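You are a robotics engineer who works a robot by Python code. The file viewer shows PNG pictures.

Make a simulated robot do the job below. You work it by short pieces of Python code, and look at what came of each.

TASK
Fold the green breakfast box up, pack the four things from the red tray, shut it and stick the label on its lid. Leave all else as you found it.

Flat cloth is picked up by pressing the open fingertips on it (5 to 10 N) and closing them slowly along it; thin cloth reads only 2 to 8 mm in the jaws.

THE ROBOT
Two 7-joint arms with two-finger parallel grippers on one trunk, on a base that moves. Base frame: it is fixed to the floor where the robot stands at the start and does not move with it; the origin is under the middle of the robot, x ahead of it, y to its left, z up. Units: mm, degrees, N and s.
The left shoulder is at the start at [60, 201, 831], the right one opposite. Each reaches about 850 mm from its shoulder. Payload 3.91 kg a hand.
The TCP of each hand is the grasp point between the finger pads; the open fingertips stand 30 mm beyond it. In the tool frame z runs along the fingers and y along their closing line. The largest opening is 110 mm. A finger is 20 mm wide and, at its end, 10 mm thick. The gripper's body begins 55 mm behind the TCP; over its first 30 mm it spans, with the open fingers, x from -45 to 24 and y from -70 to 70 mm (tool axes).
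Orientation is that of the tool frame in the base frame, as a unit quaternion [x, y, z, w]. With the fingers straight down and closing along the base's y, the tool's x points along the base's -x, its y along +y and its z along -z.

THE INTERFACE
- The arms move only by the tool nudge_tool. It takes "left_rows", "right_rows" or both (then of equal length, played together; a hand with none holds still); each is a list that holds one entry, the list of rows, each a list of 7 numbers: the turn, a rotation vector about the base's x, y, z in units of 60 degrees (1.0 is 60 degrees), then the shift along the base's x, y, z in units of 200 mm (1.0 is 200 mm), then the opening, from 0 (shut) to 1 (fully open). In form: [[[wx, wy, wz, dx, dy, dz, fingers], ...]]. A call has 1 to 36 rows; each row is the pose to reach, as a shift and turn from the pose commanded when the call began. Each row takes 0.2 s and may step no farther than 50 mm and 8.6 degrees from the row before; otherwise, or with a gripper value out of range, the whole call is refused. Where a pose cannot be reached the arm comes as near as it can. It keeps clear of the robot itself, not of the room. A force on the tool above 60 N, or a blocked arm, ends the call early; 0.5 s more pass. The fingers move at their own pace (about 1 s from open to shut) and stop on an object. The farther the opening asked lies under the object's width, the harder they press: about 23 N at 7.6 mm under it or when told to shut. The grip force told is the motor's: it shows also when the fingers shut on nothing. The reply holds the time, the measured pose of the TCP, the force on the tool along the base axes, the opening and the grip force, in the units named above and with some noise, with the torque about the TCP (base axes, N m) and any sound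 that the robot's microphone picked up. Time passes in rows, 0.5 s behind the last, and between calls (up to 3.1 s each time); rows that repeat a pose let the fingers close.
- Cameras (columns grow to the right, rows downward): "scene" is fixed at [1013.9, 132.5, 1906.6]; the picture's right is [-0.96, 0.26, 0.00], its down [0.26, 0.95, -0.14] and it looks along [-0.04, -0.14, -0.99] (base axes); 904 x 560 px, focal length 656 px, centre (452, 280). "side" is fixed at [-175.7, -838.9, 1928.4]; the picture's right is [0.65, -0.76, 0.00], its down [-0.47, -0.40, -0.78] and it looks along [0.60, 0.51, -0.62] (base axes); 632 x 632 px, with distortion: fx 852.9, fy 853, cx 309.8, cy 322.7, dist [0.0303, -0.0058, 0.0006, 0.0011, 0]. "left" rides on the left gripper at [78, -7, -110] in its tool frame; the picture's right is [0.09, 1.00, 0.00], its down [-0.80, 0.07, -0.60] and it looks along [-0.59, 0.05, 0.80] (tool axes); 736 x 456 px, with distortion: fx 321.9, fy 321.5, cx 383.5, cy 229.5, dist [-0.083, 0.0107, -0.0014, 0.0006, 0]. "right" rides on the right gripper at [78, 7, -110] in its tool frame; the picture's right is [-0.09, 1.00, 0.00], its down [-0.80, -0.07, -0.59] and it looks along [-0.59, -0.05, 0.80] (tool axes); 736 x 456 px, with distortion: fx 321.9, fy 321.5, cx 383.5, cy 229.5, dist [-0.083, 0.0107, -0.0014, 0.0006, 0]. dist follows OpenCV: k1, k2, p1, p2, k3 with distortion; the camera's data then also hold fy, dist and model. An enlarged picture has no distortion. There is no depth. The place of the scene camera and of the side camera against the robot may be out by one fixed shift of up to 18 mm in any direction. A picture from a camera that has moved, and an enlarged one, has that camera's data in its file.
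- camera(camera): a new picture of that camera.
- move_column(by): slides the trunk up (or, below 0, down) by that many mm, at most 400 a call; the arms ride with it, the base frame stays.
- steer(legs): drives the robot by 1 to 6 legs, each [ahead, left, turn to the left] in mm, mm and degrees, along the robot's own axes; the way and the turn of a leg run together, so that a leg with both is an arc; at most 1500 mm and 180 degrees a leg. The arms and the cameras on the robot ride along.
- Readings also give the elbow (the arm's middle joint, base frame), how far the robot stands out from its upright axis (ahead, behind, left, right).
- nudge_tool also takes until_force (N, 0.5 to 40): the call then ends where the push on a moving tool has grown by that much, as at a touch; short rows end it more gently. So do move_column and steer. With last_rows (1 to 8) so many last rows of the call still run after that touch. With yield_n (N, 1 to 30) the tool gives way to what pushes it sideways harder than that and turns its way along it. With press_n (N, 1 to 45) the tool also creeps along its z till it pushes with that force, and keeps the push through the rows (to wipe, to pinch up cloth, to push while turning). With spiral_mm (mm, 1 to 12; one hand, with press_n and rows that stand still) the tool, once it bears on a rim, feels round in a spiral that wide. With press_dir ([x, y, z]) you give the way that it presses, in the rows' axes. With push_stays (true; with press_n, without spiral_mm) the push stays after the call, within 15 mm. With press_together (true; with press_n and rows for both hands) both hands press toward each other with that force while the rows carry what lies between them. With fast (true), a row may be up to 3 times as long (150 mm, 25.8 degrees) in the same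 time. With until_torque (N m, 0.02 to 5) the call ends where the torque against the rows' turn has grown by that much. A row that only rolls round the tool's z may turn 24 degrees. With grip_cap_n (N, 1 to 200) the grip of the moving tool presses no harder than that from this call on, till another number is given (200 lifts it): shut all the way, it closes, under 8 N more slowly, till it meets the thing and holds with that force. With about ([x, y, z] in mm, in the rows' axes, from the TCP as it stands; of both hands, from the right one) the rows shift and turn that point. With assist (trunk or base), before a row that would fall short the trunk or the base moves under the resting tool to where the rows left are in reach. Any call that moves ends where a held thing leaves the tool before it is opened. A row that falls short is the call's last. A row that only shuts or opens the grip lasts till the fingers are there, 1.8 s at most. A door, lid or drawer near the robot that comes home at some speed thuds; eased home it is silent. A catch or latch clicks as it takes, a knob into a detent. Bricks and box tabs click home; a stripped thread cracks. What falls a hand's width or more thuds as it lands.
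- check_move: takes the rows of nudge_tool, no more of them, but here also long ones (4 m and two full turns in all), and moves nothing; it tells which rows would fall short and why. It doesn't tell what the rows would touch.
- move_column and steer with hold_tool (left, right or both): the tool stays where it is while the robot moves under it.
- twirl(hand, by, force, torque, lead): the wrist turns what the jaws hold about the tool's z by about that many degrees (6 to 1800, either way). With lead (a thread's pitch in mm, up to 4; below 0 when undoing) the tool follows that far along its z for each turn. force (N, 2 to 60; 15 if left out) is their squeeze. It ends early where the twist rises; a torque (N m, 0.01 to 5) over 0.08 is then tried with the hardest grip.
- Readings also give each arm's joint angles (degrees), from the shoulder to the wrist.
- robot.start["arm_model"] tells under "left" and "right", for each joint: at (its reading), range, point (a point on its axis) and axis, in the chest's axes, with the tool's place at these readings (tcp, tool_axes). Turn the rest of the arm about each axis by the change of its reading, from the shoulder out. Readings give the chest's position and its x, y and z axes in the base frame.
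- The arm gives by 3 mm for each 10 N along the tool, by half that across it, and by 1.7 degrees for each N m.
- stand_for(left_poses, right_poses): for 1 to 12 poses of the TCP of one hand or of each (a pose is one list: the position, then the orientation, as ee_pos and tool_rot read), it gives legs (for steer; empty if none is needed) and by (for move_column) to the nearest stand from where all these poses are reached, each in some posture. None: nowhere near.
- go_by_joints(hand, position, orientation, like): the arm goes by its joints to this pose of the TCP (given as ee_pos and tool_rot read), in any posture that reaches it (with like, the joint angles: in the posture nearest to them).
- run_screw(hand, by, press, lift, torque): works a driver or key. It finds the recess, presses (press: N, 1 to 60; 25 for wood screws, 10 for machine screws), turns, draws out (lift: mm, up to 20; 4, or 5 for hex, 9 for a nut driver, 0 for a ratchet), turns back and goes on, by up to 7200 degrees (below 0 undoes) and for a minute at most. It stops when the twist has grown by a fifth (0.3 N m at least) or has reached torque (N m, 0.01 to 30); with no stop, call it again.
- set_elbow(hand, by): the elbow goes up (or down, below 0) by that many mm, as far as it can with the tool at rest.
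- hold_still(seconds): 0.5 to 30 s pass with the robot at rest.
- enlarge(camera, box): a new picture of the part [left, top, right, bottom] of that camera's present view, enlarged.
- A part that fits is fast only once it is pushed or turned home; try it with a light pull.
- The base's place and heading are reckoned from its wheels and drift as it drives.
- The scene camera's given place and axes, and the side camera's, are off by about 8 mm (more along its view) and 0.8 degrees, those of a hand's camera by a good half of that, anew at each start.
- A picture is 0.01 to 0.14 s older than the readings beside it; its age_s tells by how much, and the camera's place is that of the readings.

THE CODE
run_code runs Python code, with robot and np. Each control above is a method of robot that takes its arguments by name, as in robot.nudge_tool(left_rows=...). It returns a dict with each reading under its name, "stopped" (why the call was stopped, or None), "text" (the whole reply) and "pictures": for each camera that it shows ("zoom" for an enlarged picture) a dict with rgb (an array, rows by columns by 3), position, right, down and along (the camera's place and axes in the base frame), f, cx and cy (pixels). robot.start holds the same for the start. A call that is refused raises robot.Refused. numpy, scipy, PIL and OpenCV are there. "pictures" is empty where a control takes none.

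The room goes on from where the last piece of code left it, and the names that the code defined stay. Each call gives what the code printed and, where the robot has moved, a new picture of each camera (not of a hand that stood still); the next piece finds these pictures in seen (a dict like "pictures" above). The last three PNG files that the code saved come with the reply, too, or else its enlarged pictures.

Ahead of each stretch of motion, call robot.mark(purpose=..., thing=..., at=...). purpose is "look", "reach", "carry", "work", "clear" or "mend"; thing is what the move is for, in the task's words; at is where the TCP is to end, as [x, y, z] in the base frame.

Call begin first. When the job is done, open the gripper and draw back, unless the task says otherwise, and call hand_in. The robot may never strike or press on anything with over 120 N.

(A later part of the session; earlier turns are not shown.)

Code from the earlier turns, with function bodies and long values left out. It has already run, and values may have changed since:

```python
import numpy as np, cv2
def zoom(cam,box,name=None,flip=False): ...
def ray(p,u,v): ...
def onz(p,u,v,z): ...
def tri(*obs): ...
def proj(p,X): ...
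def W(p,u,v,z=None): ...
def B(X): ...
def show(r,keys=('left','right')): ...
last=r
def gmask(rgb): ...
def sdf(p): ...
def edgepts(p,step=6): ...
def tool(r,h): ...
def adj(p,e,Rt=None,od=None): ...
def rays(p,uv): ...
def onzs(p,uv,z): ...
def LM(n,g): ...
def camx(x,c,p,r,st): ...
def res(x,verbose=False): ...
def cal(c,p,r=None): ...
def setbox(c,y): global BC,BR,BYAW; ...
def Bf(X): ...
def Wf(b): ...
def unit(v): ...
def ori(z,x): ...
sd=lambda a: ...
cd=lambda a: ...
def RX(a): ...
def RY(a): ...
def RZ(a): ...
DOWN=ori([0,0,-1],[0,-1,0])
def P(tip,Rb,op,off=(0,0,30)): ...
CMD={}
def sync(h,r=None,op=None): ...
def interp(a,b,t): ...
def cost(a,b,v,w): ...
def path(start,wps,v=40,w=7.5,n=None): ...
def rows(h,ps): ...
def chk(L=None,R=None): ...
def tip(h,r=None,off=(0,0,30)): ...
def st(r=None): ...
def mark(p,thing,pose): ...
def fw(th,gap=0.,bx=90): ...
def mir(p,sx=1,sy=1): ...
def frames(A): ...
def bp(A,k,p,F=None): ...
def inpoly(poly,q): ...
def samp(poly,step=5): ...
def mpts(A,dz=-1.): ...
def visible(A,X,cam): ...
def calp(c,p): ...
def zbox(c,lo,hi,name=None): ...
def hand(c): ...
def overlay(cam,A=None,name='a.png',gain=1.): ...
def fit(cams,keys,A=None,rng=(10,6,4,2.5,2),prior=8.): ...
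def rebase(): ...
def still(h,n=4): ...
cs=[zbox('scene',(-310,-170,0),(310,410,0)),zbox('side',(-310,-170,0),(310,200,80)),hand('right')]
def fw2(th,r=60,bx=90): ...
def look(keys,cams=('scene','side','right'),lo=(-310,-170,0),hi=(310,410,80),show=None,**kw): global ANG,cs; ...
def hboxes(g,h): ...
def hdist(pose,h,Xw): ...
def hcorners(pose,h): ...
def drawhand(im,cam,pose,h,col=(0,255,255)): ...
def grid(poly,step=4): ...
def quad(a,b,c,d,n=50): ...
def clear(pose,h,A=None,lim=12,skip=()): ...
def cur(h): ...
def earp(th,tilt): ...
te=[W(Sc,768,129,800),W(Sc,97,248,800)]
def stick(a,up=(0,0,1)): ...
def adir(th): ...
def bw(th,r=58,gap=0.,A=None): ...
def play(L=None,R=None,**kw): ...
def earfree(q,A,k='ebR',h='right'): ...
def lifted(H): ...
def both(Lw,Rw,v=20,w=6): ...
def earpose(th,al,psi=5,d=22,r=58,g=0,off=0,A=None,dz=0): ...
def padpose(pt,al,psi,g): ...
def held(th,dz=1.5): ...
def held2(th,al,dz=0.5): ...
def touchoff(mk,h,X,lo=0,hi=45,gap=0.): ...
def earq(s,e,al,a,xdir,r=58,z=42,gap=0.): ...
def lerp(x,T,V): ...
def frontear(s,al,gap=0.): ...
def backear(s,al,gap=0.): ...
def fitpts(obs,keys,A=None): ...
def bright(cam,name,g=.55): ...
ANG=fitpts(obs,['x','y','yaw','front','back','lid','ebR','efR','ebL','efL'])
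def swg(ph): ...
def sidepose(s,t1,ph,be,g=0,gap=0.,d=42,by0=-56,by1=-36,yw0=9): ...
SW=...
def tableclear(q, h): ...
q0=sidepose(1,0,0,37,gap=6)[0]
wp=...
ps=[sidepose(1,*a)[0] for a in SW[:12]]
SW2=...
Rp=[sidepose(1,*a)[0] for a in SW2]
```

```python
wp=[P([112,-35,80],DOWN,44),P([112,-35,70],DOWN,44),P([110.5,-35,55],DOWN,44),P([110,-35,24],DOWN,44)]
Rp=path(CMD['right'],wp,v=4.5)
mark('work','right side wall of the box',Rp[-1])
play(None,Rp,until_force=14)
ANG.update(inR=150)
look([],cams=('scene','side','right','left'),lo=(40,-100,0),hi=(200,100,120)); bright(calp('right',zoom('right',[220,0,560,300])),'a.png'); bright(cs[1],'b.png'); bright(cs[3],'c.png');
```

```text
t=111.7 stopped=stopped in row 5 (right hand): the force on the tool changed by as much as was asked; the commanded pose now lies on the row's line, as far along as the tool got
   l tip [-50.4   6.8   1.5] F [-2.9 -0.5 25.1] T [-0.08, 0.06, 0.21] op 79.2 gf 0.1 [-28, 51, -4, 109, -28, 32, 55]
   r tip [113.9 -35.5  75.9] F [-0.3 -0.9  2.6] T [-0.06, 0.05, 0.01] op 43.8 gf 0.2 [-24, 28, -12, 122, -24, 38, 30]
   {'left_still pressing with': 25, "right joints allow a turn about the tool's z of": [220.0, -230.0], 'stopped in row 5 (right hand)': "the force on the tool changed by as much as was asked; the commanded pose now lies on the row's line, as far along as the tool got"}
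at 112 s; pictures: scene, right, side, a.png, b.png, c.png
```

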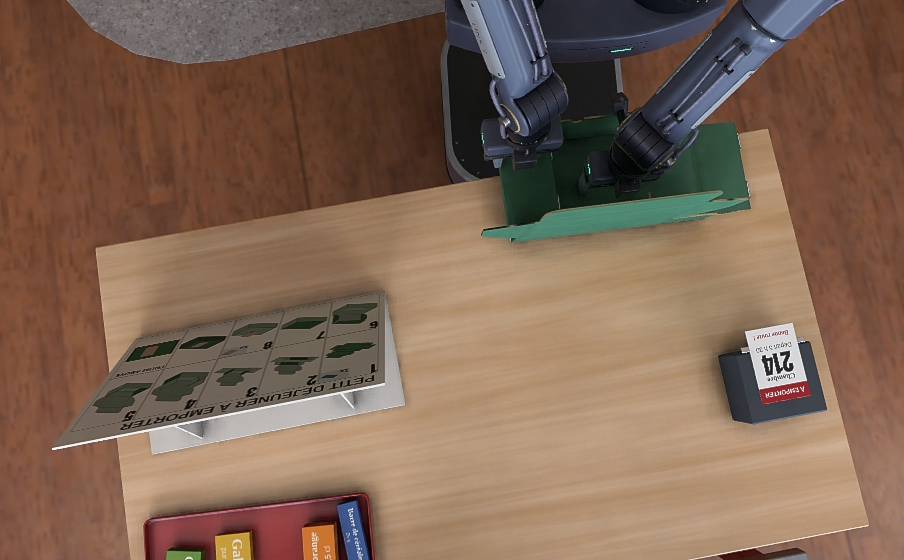

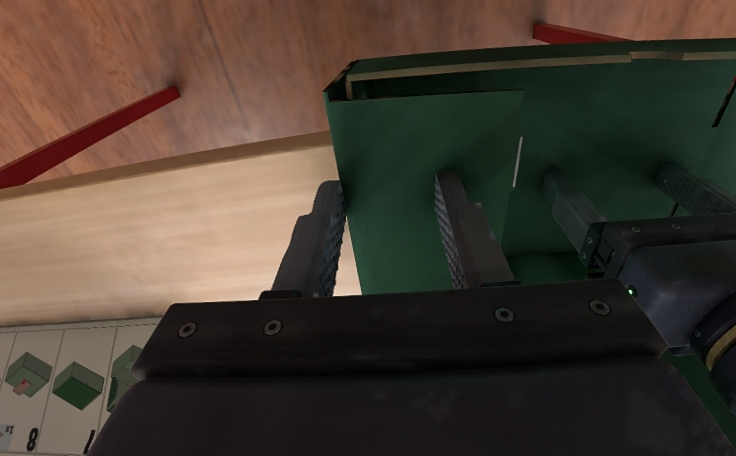

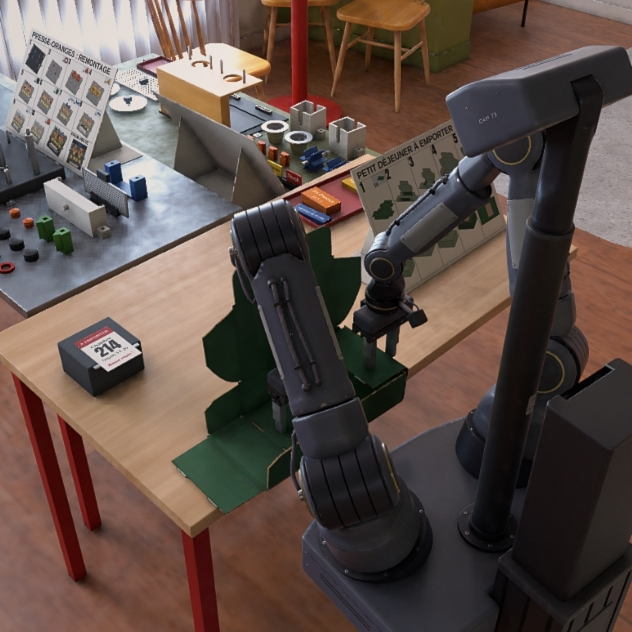

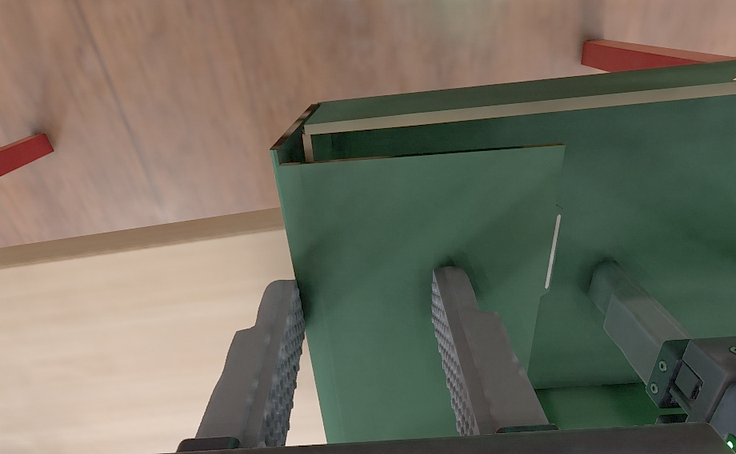

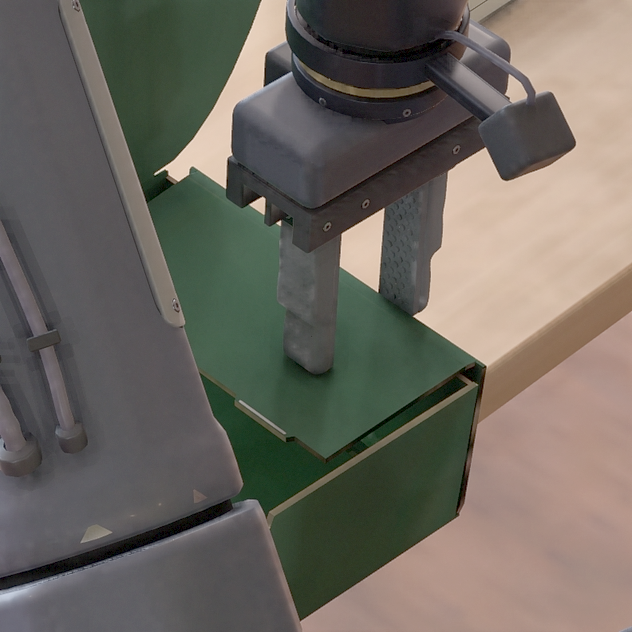

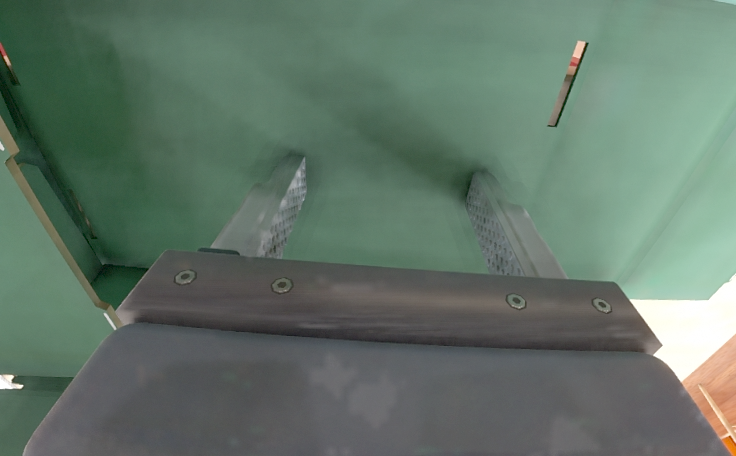

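```python
Rp=[P([112.5,-35,77],DOWN,50),P([111,-35,77],DOWN,50),P([110.5,-35,77],DOWN,50),P([110.5,-35,76],DOWN,50)]
Rp+=path(Rp[-1],[P([110.5,-35,60],DOWN,50)],v=3)
play(None,Rp,until_force=16)
look([],cams=('scene','side','right','left'),lo=(40,-100,0),hi=(200,100,120)); bright(calp('right',zoom('right',[220,0,560,300])),'a.png'); bright(cs[1],'b.png');
```

```text
t=114.2 stopped=None
   l tip [-50.4   6.8   1.5] F [-2.5 -0.6 26. ] T [-0.09, 0.08, 0.25] op 79.2 gf 0.1 [-28, 51, -4, 109, -28, 32, 55]
   r tip [110.3 -36.6  62.4] F [0.4 0.5 1.8] T [0.03, 0.08, 0.0] op 49.9 gf 0.0 [-24, 31, -12, 122, -24, 35, 30]
   {'left_still pressing with': 25, "right joints allow a turn about the tool's z of": [220.0, -240.0]}
at 114 s; pictures: scene, right, side, a.png, b.png
```

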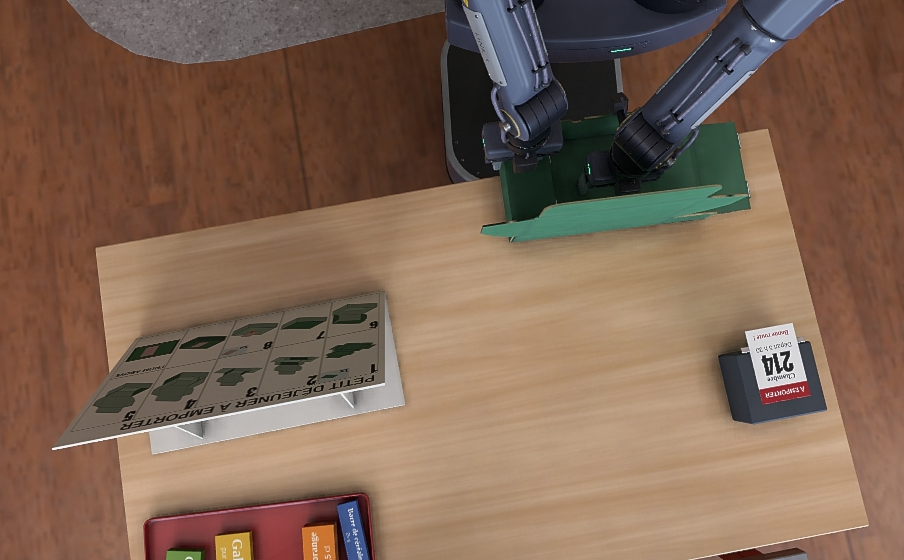

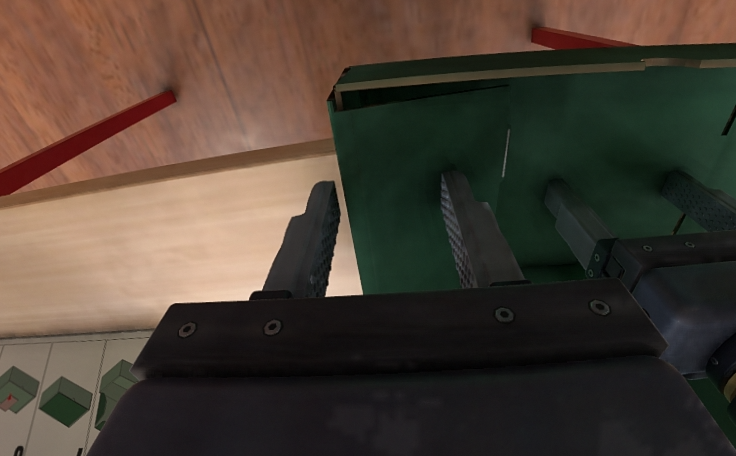

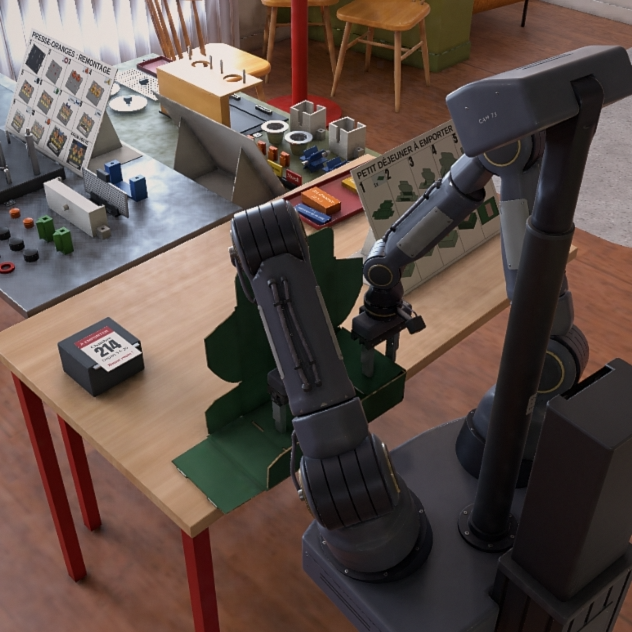

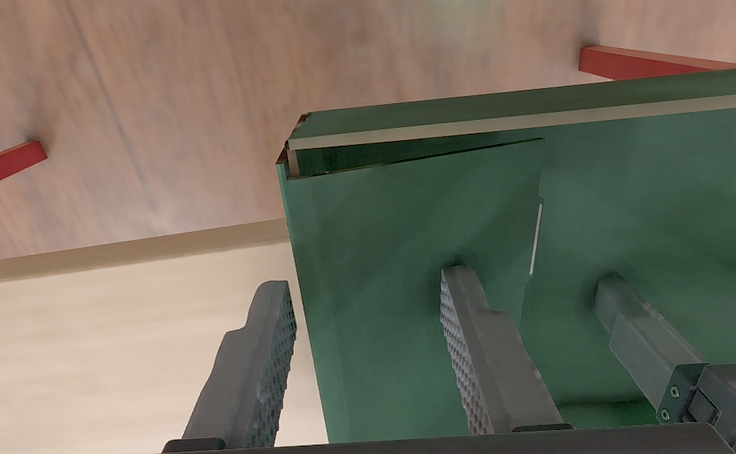

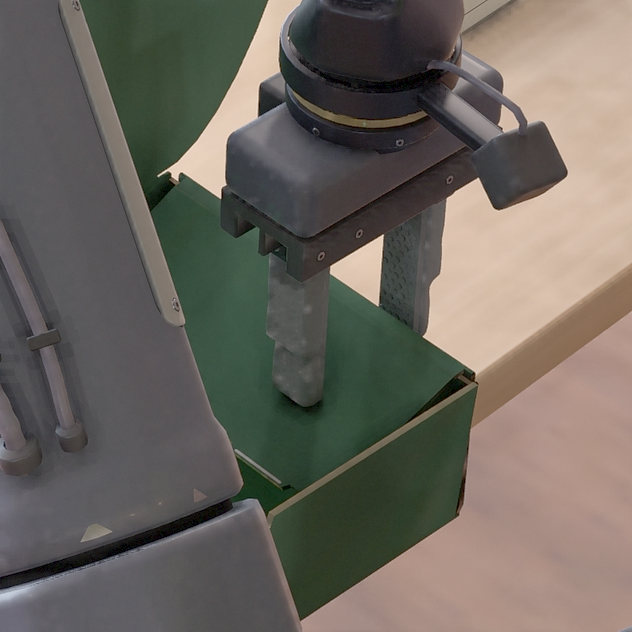

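```python
Rp=[P([110.3,-36,59],DOWN,46),P([110.3,-36,55],DOWN,42)]
Rp+=path(Rp[-1],[P([110.3,-36,24],DOWN,42)],v=4.5)
play(None,Rp,until_force=16)
bright(calp('right',zoom('right',[220,0,560,300])),'a.png'); bright(hand('left'),'b.png')
if not last['stopped']:
    Rp=[P([131-g/2,-36,22],DOWN,g) for g in(38,34,30,26,22,18,14)]
    play(None,Rp+[Rp[-1]],until_force=16)
    bright(hand('left'),'c.png')
```

```text
t=116.3 stopped=None
   l tip [-50.4   6.8   1.5] F [-2.7 -1.7 26.8] T [-0.11, 0.07, 0.22] op 79.2 gf 0.0 [-28, 51, -4, 109, -28, 32, 55]
   r tip [108.7 -36.1  22.3] F [-1.6 -1.3  2.6] T [-0.02, 0.1, 0.0] op 42.3 gf 0.4 [-23, 38, -13, 123, -26, 27, 32]
   {'left_still pressing with': 25, "right joints allow a turn about the tool's z of": [220.0, -240.0]}
t=118.3 stopped=None
   l tip [-50.3   6.9   1.5] F [-2.3 -1.  26.2] T [-0.07, 0.12, 0.27] op 79.2 gf 0.0 [-28, 51, -4, 109, -28, 32, 55]
   r tip [118.4 -34.9  22.6] F [-8.3  0.4  4.7] T [-0.26, 0.58, -0.01] op 22.7 gf 21.5 [-19, 36, -12, 123, -25, 26, 29]
   {'left_still pressing with': 25, "right joints allow a turn about the tool's z of": [220.0, -240.0]}
at 118 s; pictures: scene, right, side, a.png, b.png, c.png
```

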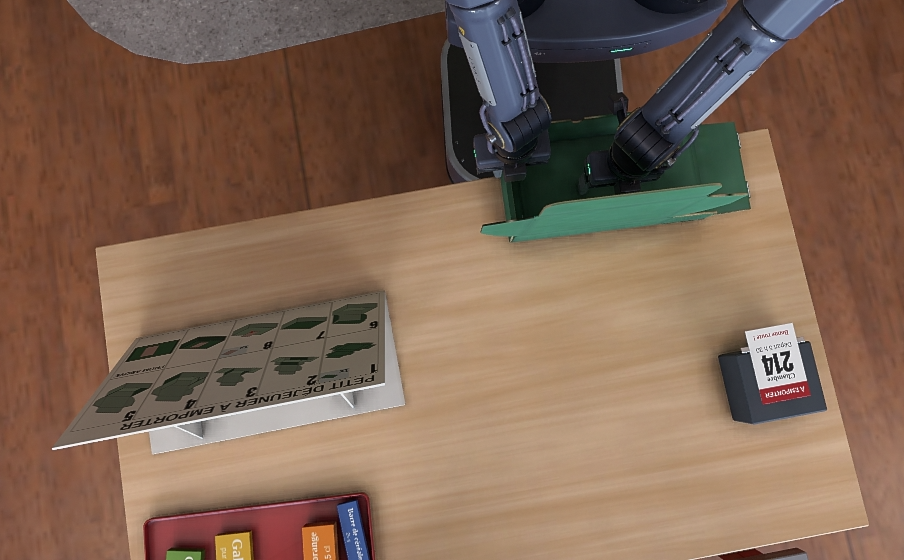

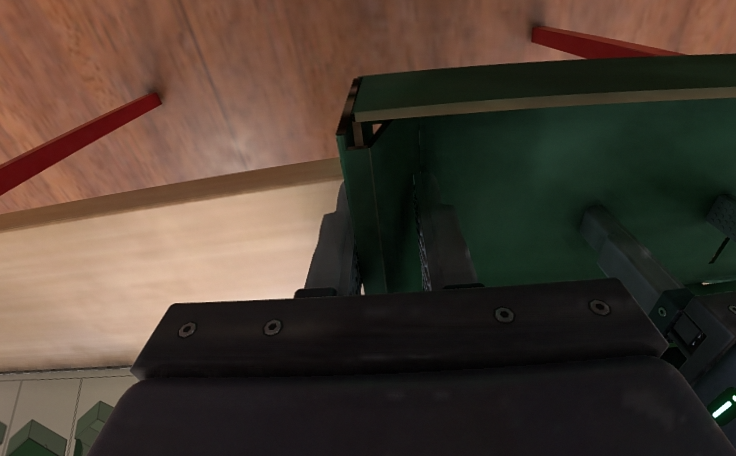

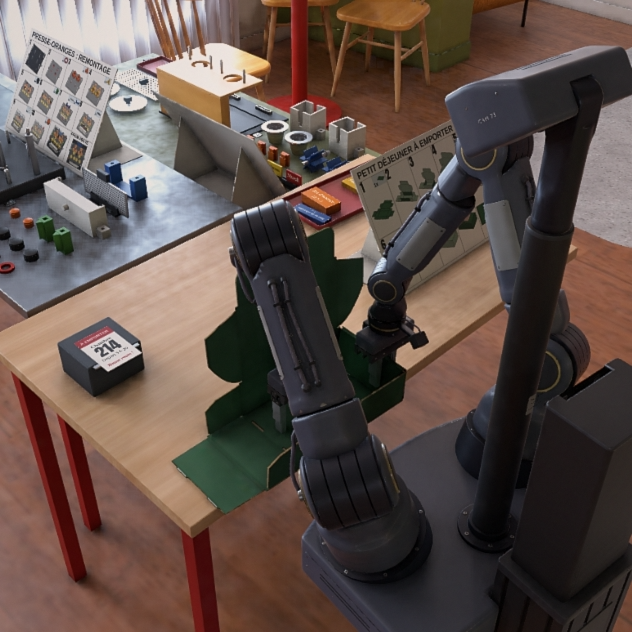

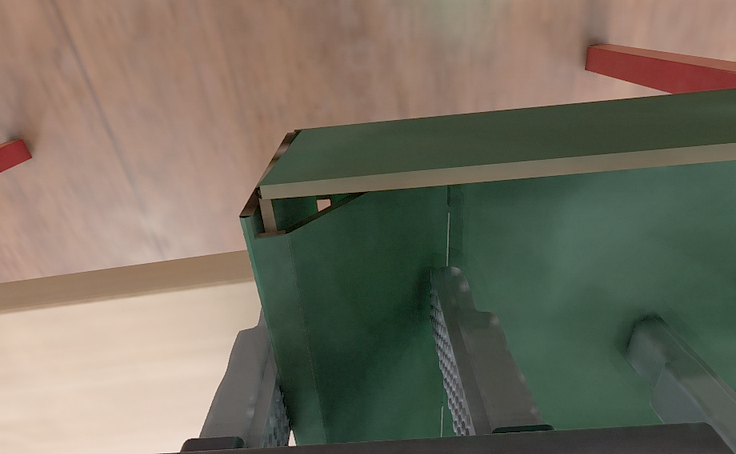

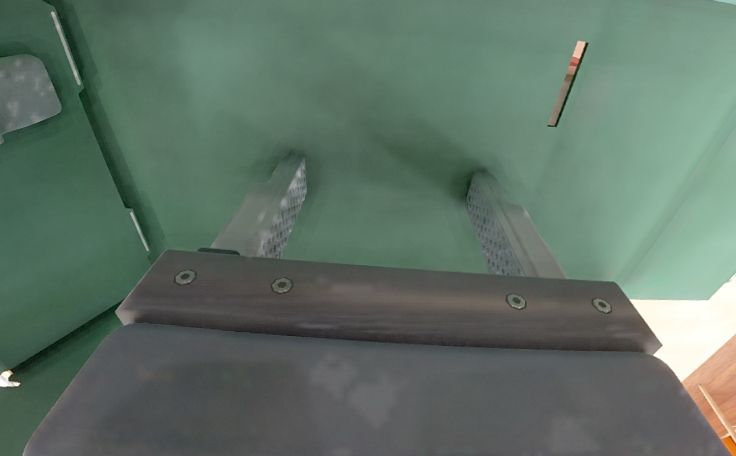

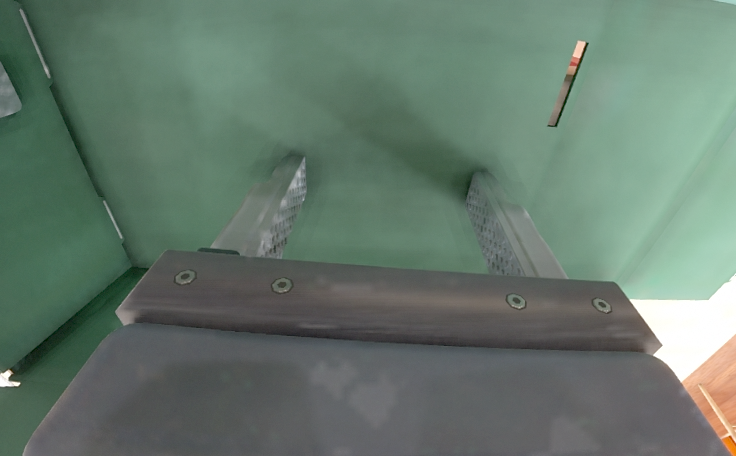

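```python
za=calp('left',zoom('left',[0,0,200,290])); bright(za,'a.png')
zb=calp('right',zoom('right',[310,60,460,220])); bright(zb,'b.png',.45)
zc=zbox('side',(90,-90,0),(135,-50,90)); bright(zc,'c.png',.45)
print(last['text'])
```

```text
time_s: 118.3
left_ee_pos: [679.9, -101.9, 834.1]
left_tool_rot: [-0.653, 0.757, 0.001, 0.002]
left_wrist_force: [-2.4, -0.7, 26.2]
left_still pressing with: 25
left_ft_torque: [-0.05, 0.13, 0.27]
left_opening: 79.2
left_finger_force: 0.0
left_joint angles: [-28.5, 51.0, -4.5, 108.7, -28.5, 32.2, 54.7]
left_elbow: [532.2, -177.3, 1302.5]
right_ee_pos: [841.4, -168.0, 855.2]
right_tool_rot: [-0.654, 0.756, 0.009, -0.009]
right_wrist_force: [-8.2, 1.6, 4.7]
right_ft_torque: [-0.17, 0.61, -0.01]
right_opening: 22.7
right_finger_force: 21.5
right_joint angles: [-19.3, 36.4, -12.4, 123.0, -25.4, 26.5, 28.6]
right_elbow: [902.3, -300.8, 1337.7]
right joints allow a turn about the tool's z of: [220.0, -240.0]
trunk travel left (down, up): [-503.0, 87.0]
robot x, y, heading: [624.3, -492.6, 77.9]
stands out: [453.0, 287.0, 296.0, 291.0]
chest position: [622.0, -496.4, 1060.0]
chest axes: [[0.2087, 0.978, -0.0005], [-0.978, 0.2087, -0.0004], [-0.0003, 0.0005, 1.0]]
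at 118 s; pictures: a.png, b.png, c.png
```

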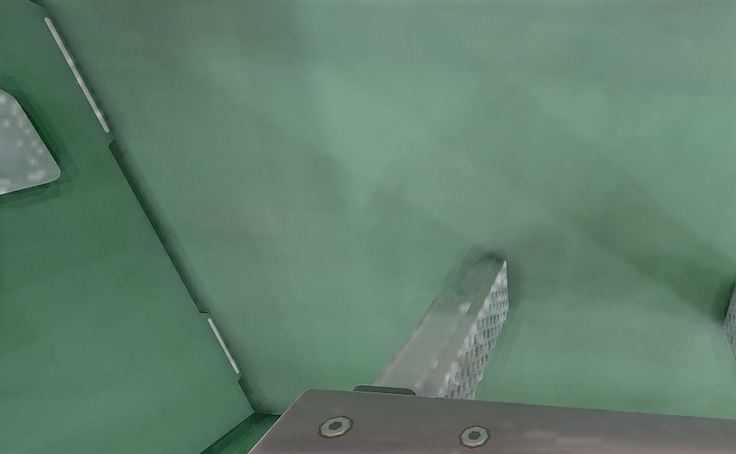

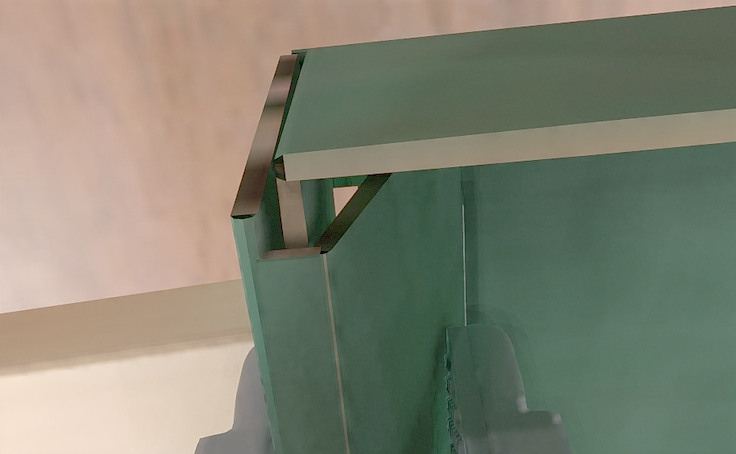

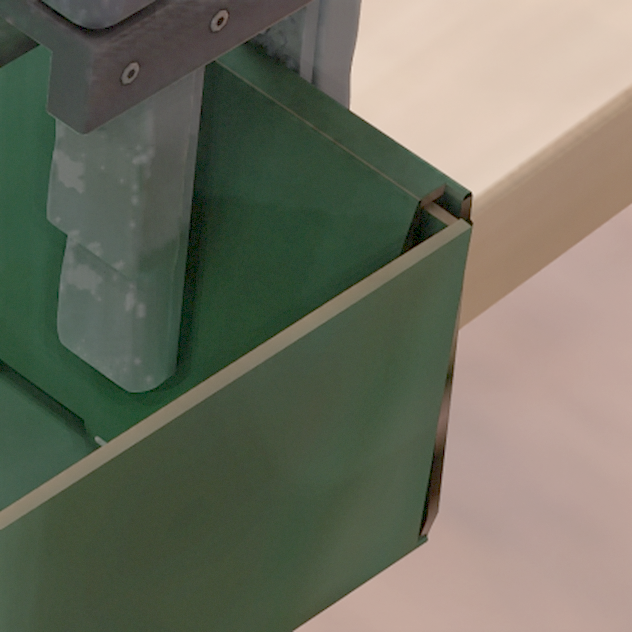

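```python
for o in([(za,47,17),(zb,463,205)],[(za,47,17),(zc,97,440)],[(za,107,130),(zb,466,325)]):
    X,e=tri(*o); print('tab',Bf(X),e)
print('on z=1',[Bf(onz(za,*q,BC[2]+1)) for q in((47,17),(107,130),(208,319),(238,373))],Bf(onz(zb,463,205,BC[2]+1)))
print('edge corner',[Bf(onz(za,*q,BC[2]+z)) for q in((253,412),) for z in(0,3,6)])
for n,o in(('outer top',[(zb,242,216),(zc,468,196)]),('inner hinge',[(zb,324,252),(zc,422,201)]),('spine start',[(zb,259,259),(zc,444,187)]),('front top',[(zb,280,166),(zc,466,224)]),('floor corner',[(zb,293,52),(zc,426,541)])):
    X,e=tri(*o); print(n,Bf(X),e)
L_=hand('left'); print('left slot',[Bf(onz(L_,*q,BC[2])) for q in((578,41),(587,42),(548,126),(556,126))])
z=calp('left',zoom('left',[0,0,80,100])); bright(z,'a.png'); z=calp('left',zoom('left',[90,180,160,285])); bright(z,'b.png')
```

```text
tab [100.7 -57.7  -0.1] [0.3 0.3]
tab [ 69.5 -59.   34.1] [2.9 2.9]
tab [100.7 -32.8  -0.2] [1. 1.]
on z=1 [array([ 99.7, -57.6,   1. ]), array([100. , -32.1,   1. ]), array([100.5,  31. ,   1. ]), array([100.3,  56.8,   1. ])] [100.7 -58.4   1. ]
edge corner [array([104.,  80.,   0.]), array([100.8,  76.8,   3. ]), array([97.7, 73.6,  6. ])]
outer top [129.5 -85.7  74.5] [0.4 0.4]
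inner hinge [122.1 -81.8  75.2] [0.2 0.2]
spine start [128.7 -81.   73.8] [0.4 0.4]
front top [125.2 -89.5  73.3] [0.6 0.6]
floor corner [127.9 -84.9  -4.3] [0.4 0.4]
left slot [array([-117.9,  -61.9,    0. ]), array([-121.6,  -62. ,    0. ]), array([-118.3,  -27.6,    0. ]), array([-122. ,  -28.1,    0. ])]
at 118 s; pictures: a.png, b.png
```

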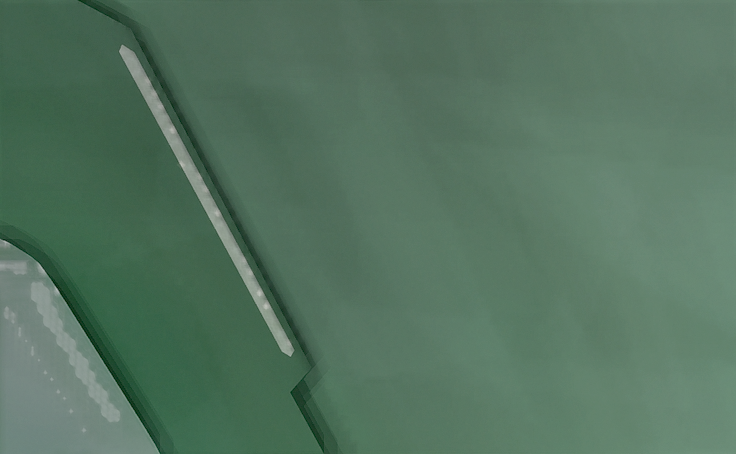

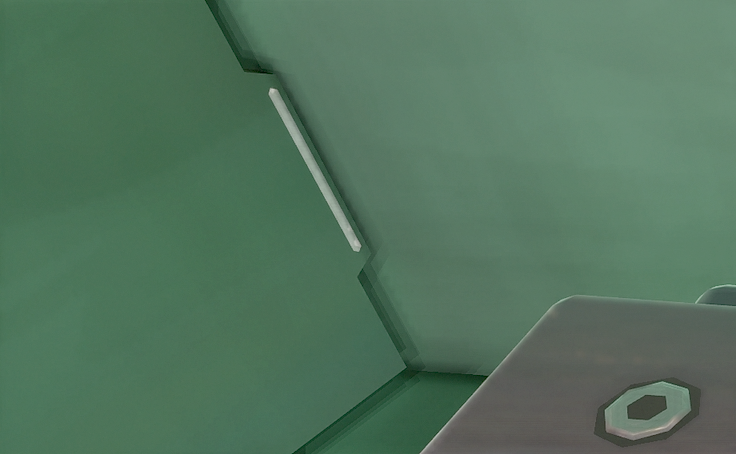

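```python
def sq(s,g,lean,xo=131,up=62,by=-38,ztop=76):
    Rb=RY(-s*lean)@DOWN
    return P([s*xo,by,ztop],Rb,g,off=(0,-s*g/2,30-up))
for g in(42,30,21): q=sq(1,g,8); print(g,Bf(q[0]+q[1]@[0,g/2,30]),clear(q,'right',{**ANG,'inR':162},lim=6))
Rp=[P([116,-36,22.5],DOWN,30),P([114,-36,22.5],DOWN,35),P([113,-36,22.5],DOWN,38)]
Rp+=path(Rp[-1],[sq(1,42,8,xo=132)],v=4,w=2)
mark('work','right side wall of the box',sq(1,20,8))
play(None,Rp)
print('inner tip',tip('right',off=(0,last['right_opening']/2,30)))
Rp=[sq(1,g,8) for g in(38,34,30,26,22,18)]
play(None,Rp+[Rp[-1]]*2,until_force=20)
print('inner tip',tip('right',off=(0,last['right_opening']/2,30)), [k for k in last if 'sound' in k or 'hear' in k])
za=calp('left',zoom('left',[0,0,200,290])); bright(za,'a.png')
zb=calp('right',zoom('right',[290,40,470,240])); bright(zb,'b.png',.45)
```

```text
42 [ 98.  -38.    8.8] ['efR/fin- 4', 'outR/fin- 3', 'spR/fin- 3', 'inR/tip+ -0']
30 [109.9 -38.   10.4] ['efR/fin- 4', 'outR/fin- 3', 'spR/fin- 3', 'inR/tip+ -6']
21 [118.8 -38.   11.7] ['efR/fin- 4', 'outR/fin- 3', 'spR/fin- 3', 'inR/fin+ -7']
t=121.2 stopped=None
   l tip [-50.3   7.    1.5] F [-2.4 -1.2 26.7] T [-0.14, 0.1, 0.22] op 79.2 gf 0.0 [-28, 51, -4, 109, -28, 32, 55]
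   r tip [119.5 -37.7  11. ] F [-1.7  0.5  0.5] T [0.03, 0.08, 0.01] op 42.1 gf 1.2 [-32, 42, -20, 122, -30, 27, 39]
   {'left_still pressing with': 25, "right joints allow a turn about the tool's z of": [210.0, -240.0]}
inner tip [ 98.6 -37.8   8.3]
t=123.2 stopped=None
   l tip [-50.    7.    1.5] F [-0.6  0.8 25.7] T [-0.07, 0.16, 0.26] op 79.6 gf 0.1 [-29, 51, -5, 109, -28, 32, 55]
   r tip [128.2 -36.2  11.8] F [-7.7 -0.8  3.7] T [-0.22, 0.6, 0.07] op 20.7 gf 9.0 [-30, 42, -20, 123, -30, 27, 38]
   {'left_mean force': [0.35, 0.2, 24.04], 'left_still pressing with': 25, 'right_mean force': [-7.88, 0.39, 3.14], "right joints allow a turn about the tool's z of": [210.0, -240.0]}
inner tip [117.9 -36.2  10.5] []
at 123 s; pictures: scene, right, side, a.png, b.png
```

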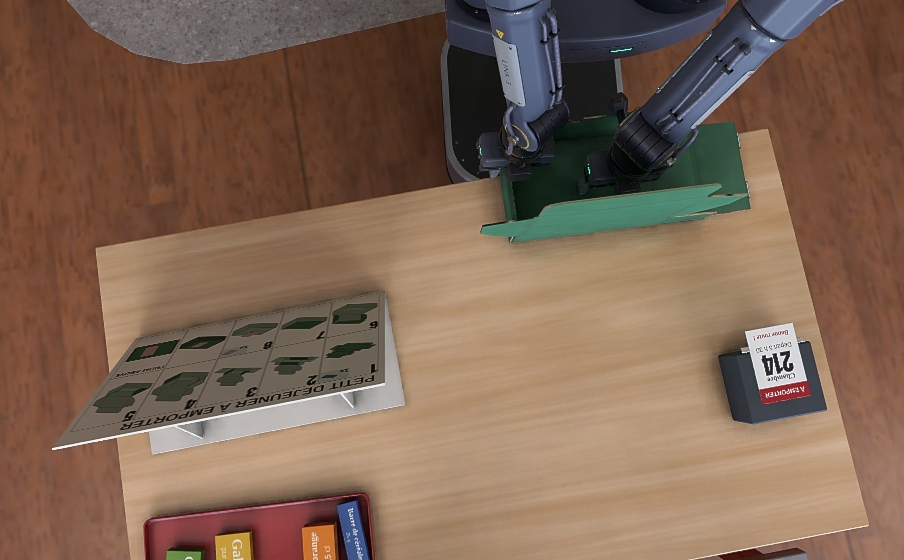

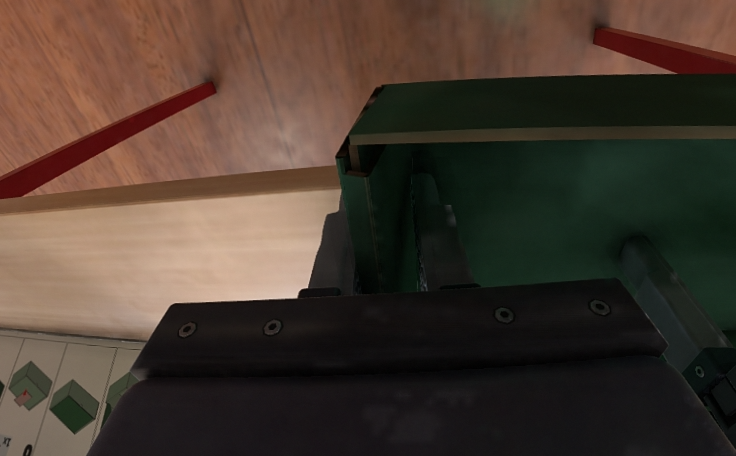

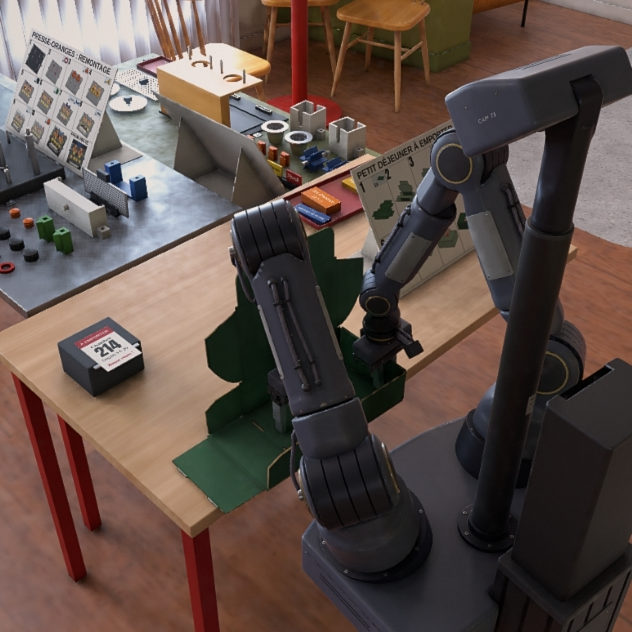

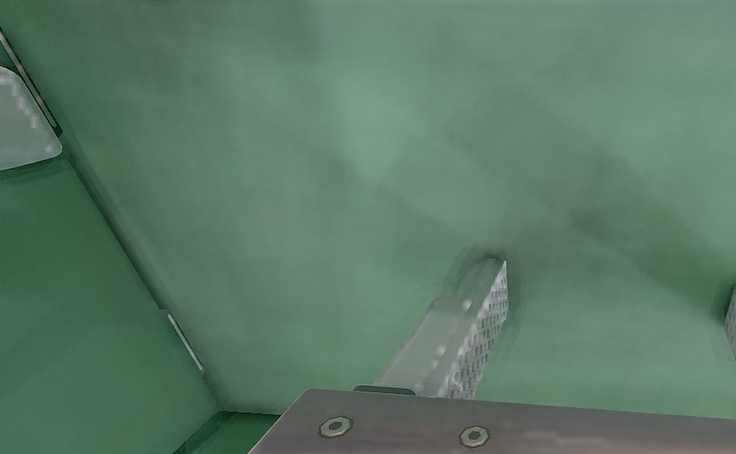

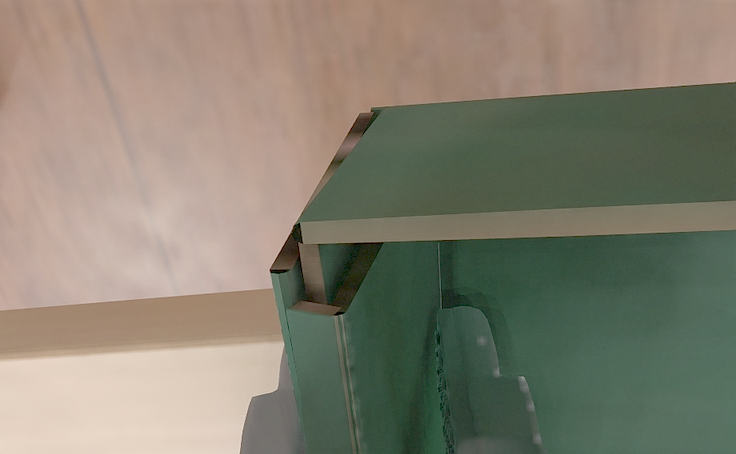

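```python
q=sq(1,17,8)
r=play(None,[(q[0],q[1],14.),(q[0],q[1],10.)]+[(q[0],q[1],10.)]*3)
print('inner tip',tip('right',off=(0,last['right_opening']/2,30))); print([l for l in r['text'].split('\n') if 'sound' in l or 'click' in l])
za=calp('left',zoom('left',[0,0,200,290])); bright(za,'a.png')
zb=calp('right',zoom('right',[290,40,470,240])); bright(zb,'b.png',.45)
z=calp('left',zoom('left',[70,180,140,285])); bright(z,'c.png')
```

```text
t=125.1 stopped=None
   l tip [-50.    6.9   1.5] F [ 0.2  1.4 25.7] T [-0.06, 0.13, 0.26] op 79.6 gf 0.0 [-29, 51, -5, 109, -28, 32, 55]
   r tip [129.4 -36.9  13.2] F [-3.4 -0.   1.8] T [-0.2, 0.9, -0.02] op 15.5 gf 14.1 [-29, 41, -20, 123, -30, 27, 37]
   {'left_mean force': [0.07, 0.82, 25.9], 'left_still pressing with': 25, 'right_mean force': [-3.21, -0.41, 2.91], "right joints allow a turn about the tool's z of": [210.0, -240.0]}
inner tip [121.7 -36.9  12.3]
[]
at 125 s; pictures: scene, right, side, a.png, b.png, c.png
```

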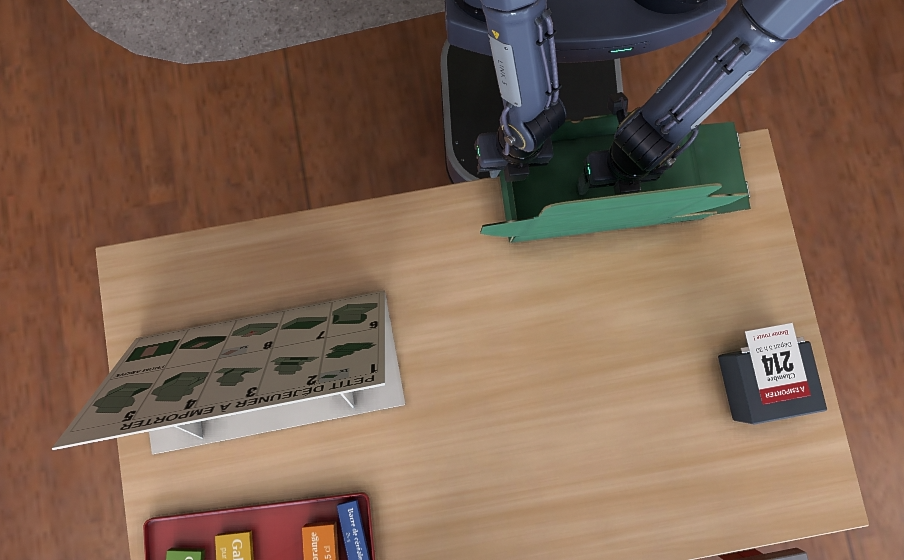

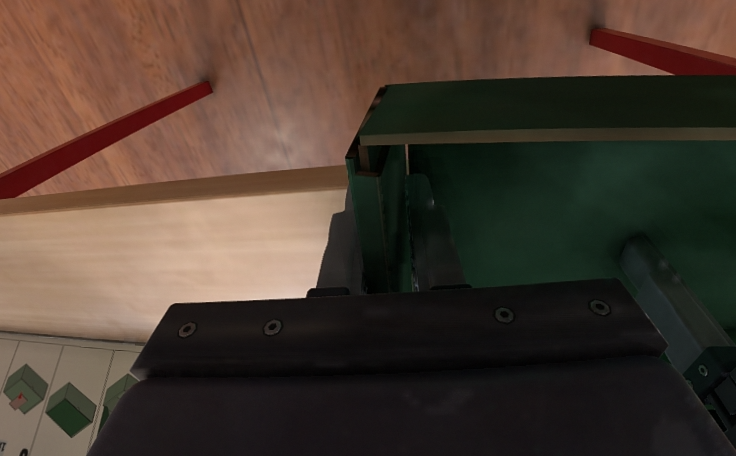

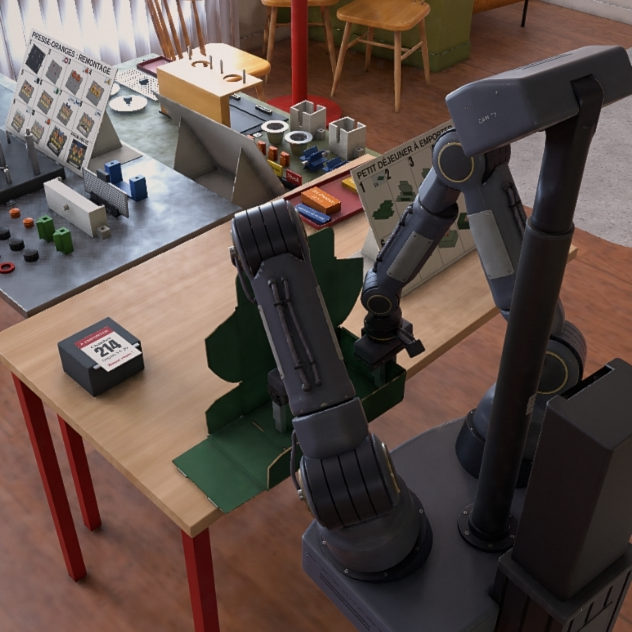

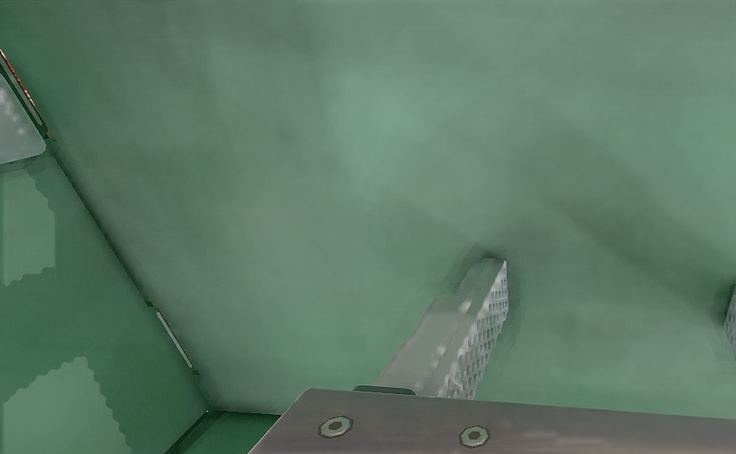

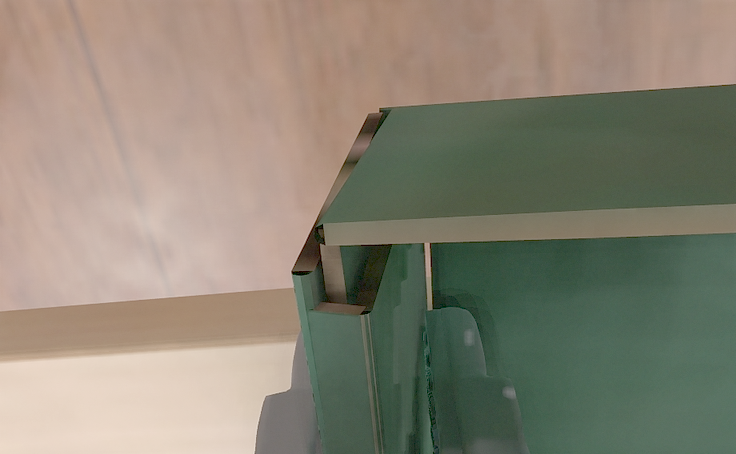

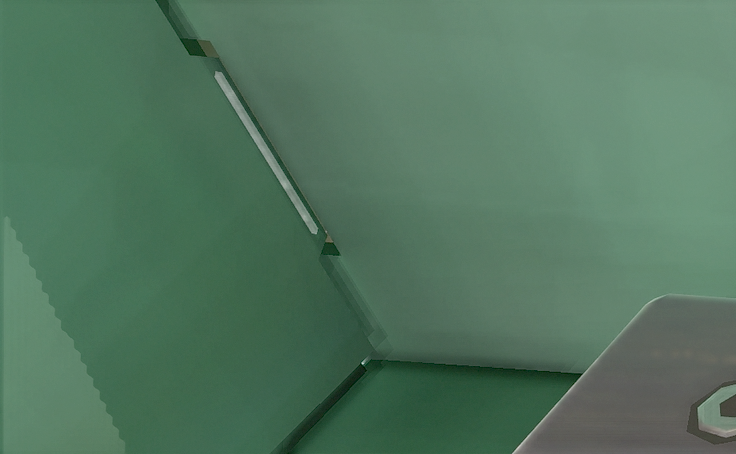

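```python
def snd(r): print([l for l in r['text'].split('\n') if any(w in l.lower() for w in('sound','click','hear','thud'))])
q=sq(1,17,8); t,Rm=q[0],q[1]
ps=[(t+BR@np.array(d),Rm,g) for d,g in(([.3,0,-.7],15),([.8,0,-1.5],18.5),([1,0,-2.3],18.5),([1,0,-3],18.5),([1,0,-3],18.5),([1,0,-3],18.5))]
r=play(None,ps); snd(r)
print('inner tip',tip('right',off=(0,last['right_opening']/2,30)))
zb=calp('right',zoom('right',[290,40,470,240])); bright(zb,'b.png',.45)
z=calp('left',zoom('left',[70,180,140,285])); bright(z,'c.png')
```

```text
t=126.5 stopped=None
   l tip [-50.    6.9   1.5] F [ 0.3  0.1 25.4] T [-0.09, 0.12, 0.3] op 79.6 gf 0.1 [-29, 51, -5, 109, -28, 32, 55]
   r tip [130.9 -38.2   8.6] F [-4.1 -0.2  2. ] T [-0.01, 0.11, 0.0] op 19.2 gf 1.9 [-31, 42, -21, 123, -31, 27, 39]
   {'left_mean force': [0.7, 0.66, 25.2], 'left_still pressing with': 25, 'right_mean force': [-4.02, 0.19, 2.38], "right joints allow a turn about the tool's z of": [210.0, -240.0], 'heard': 'click, click'}
['heard: click, click']
inner tip [121.4 -38.2   7.2]
at 127 s; pictures: scene, right, side, b.png, c.png
```

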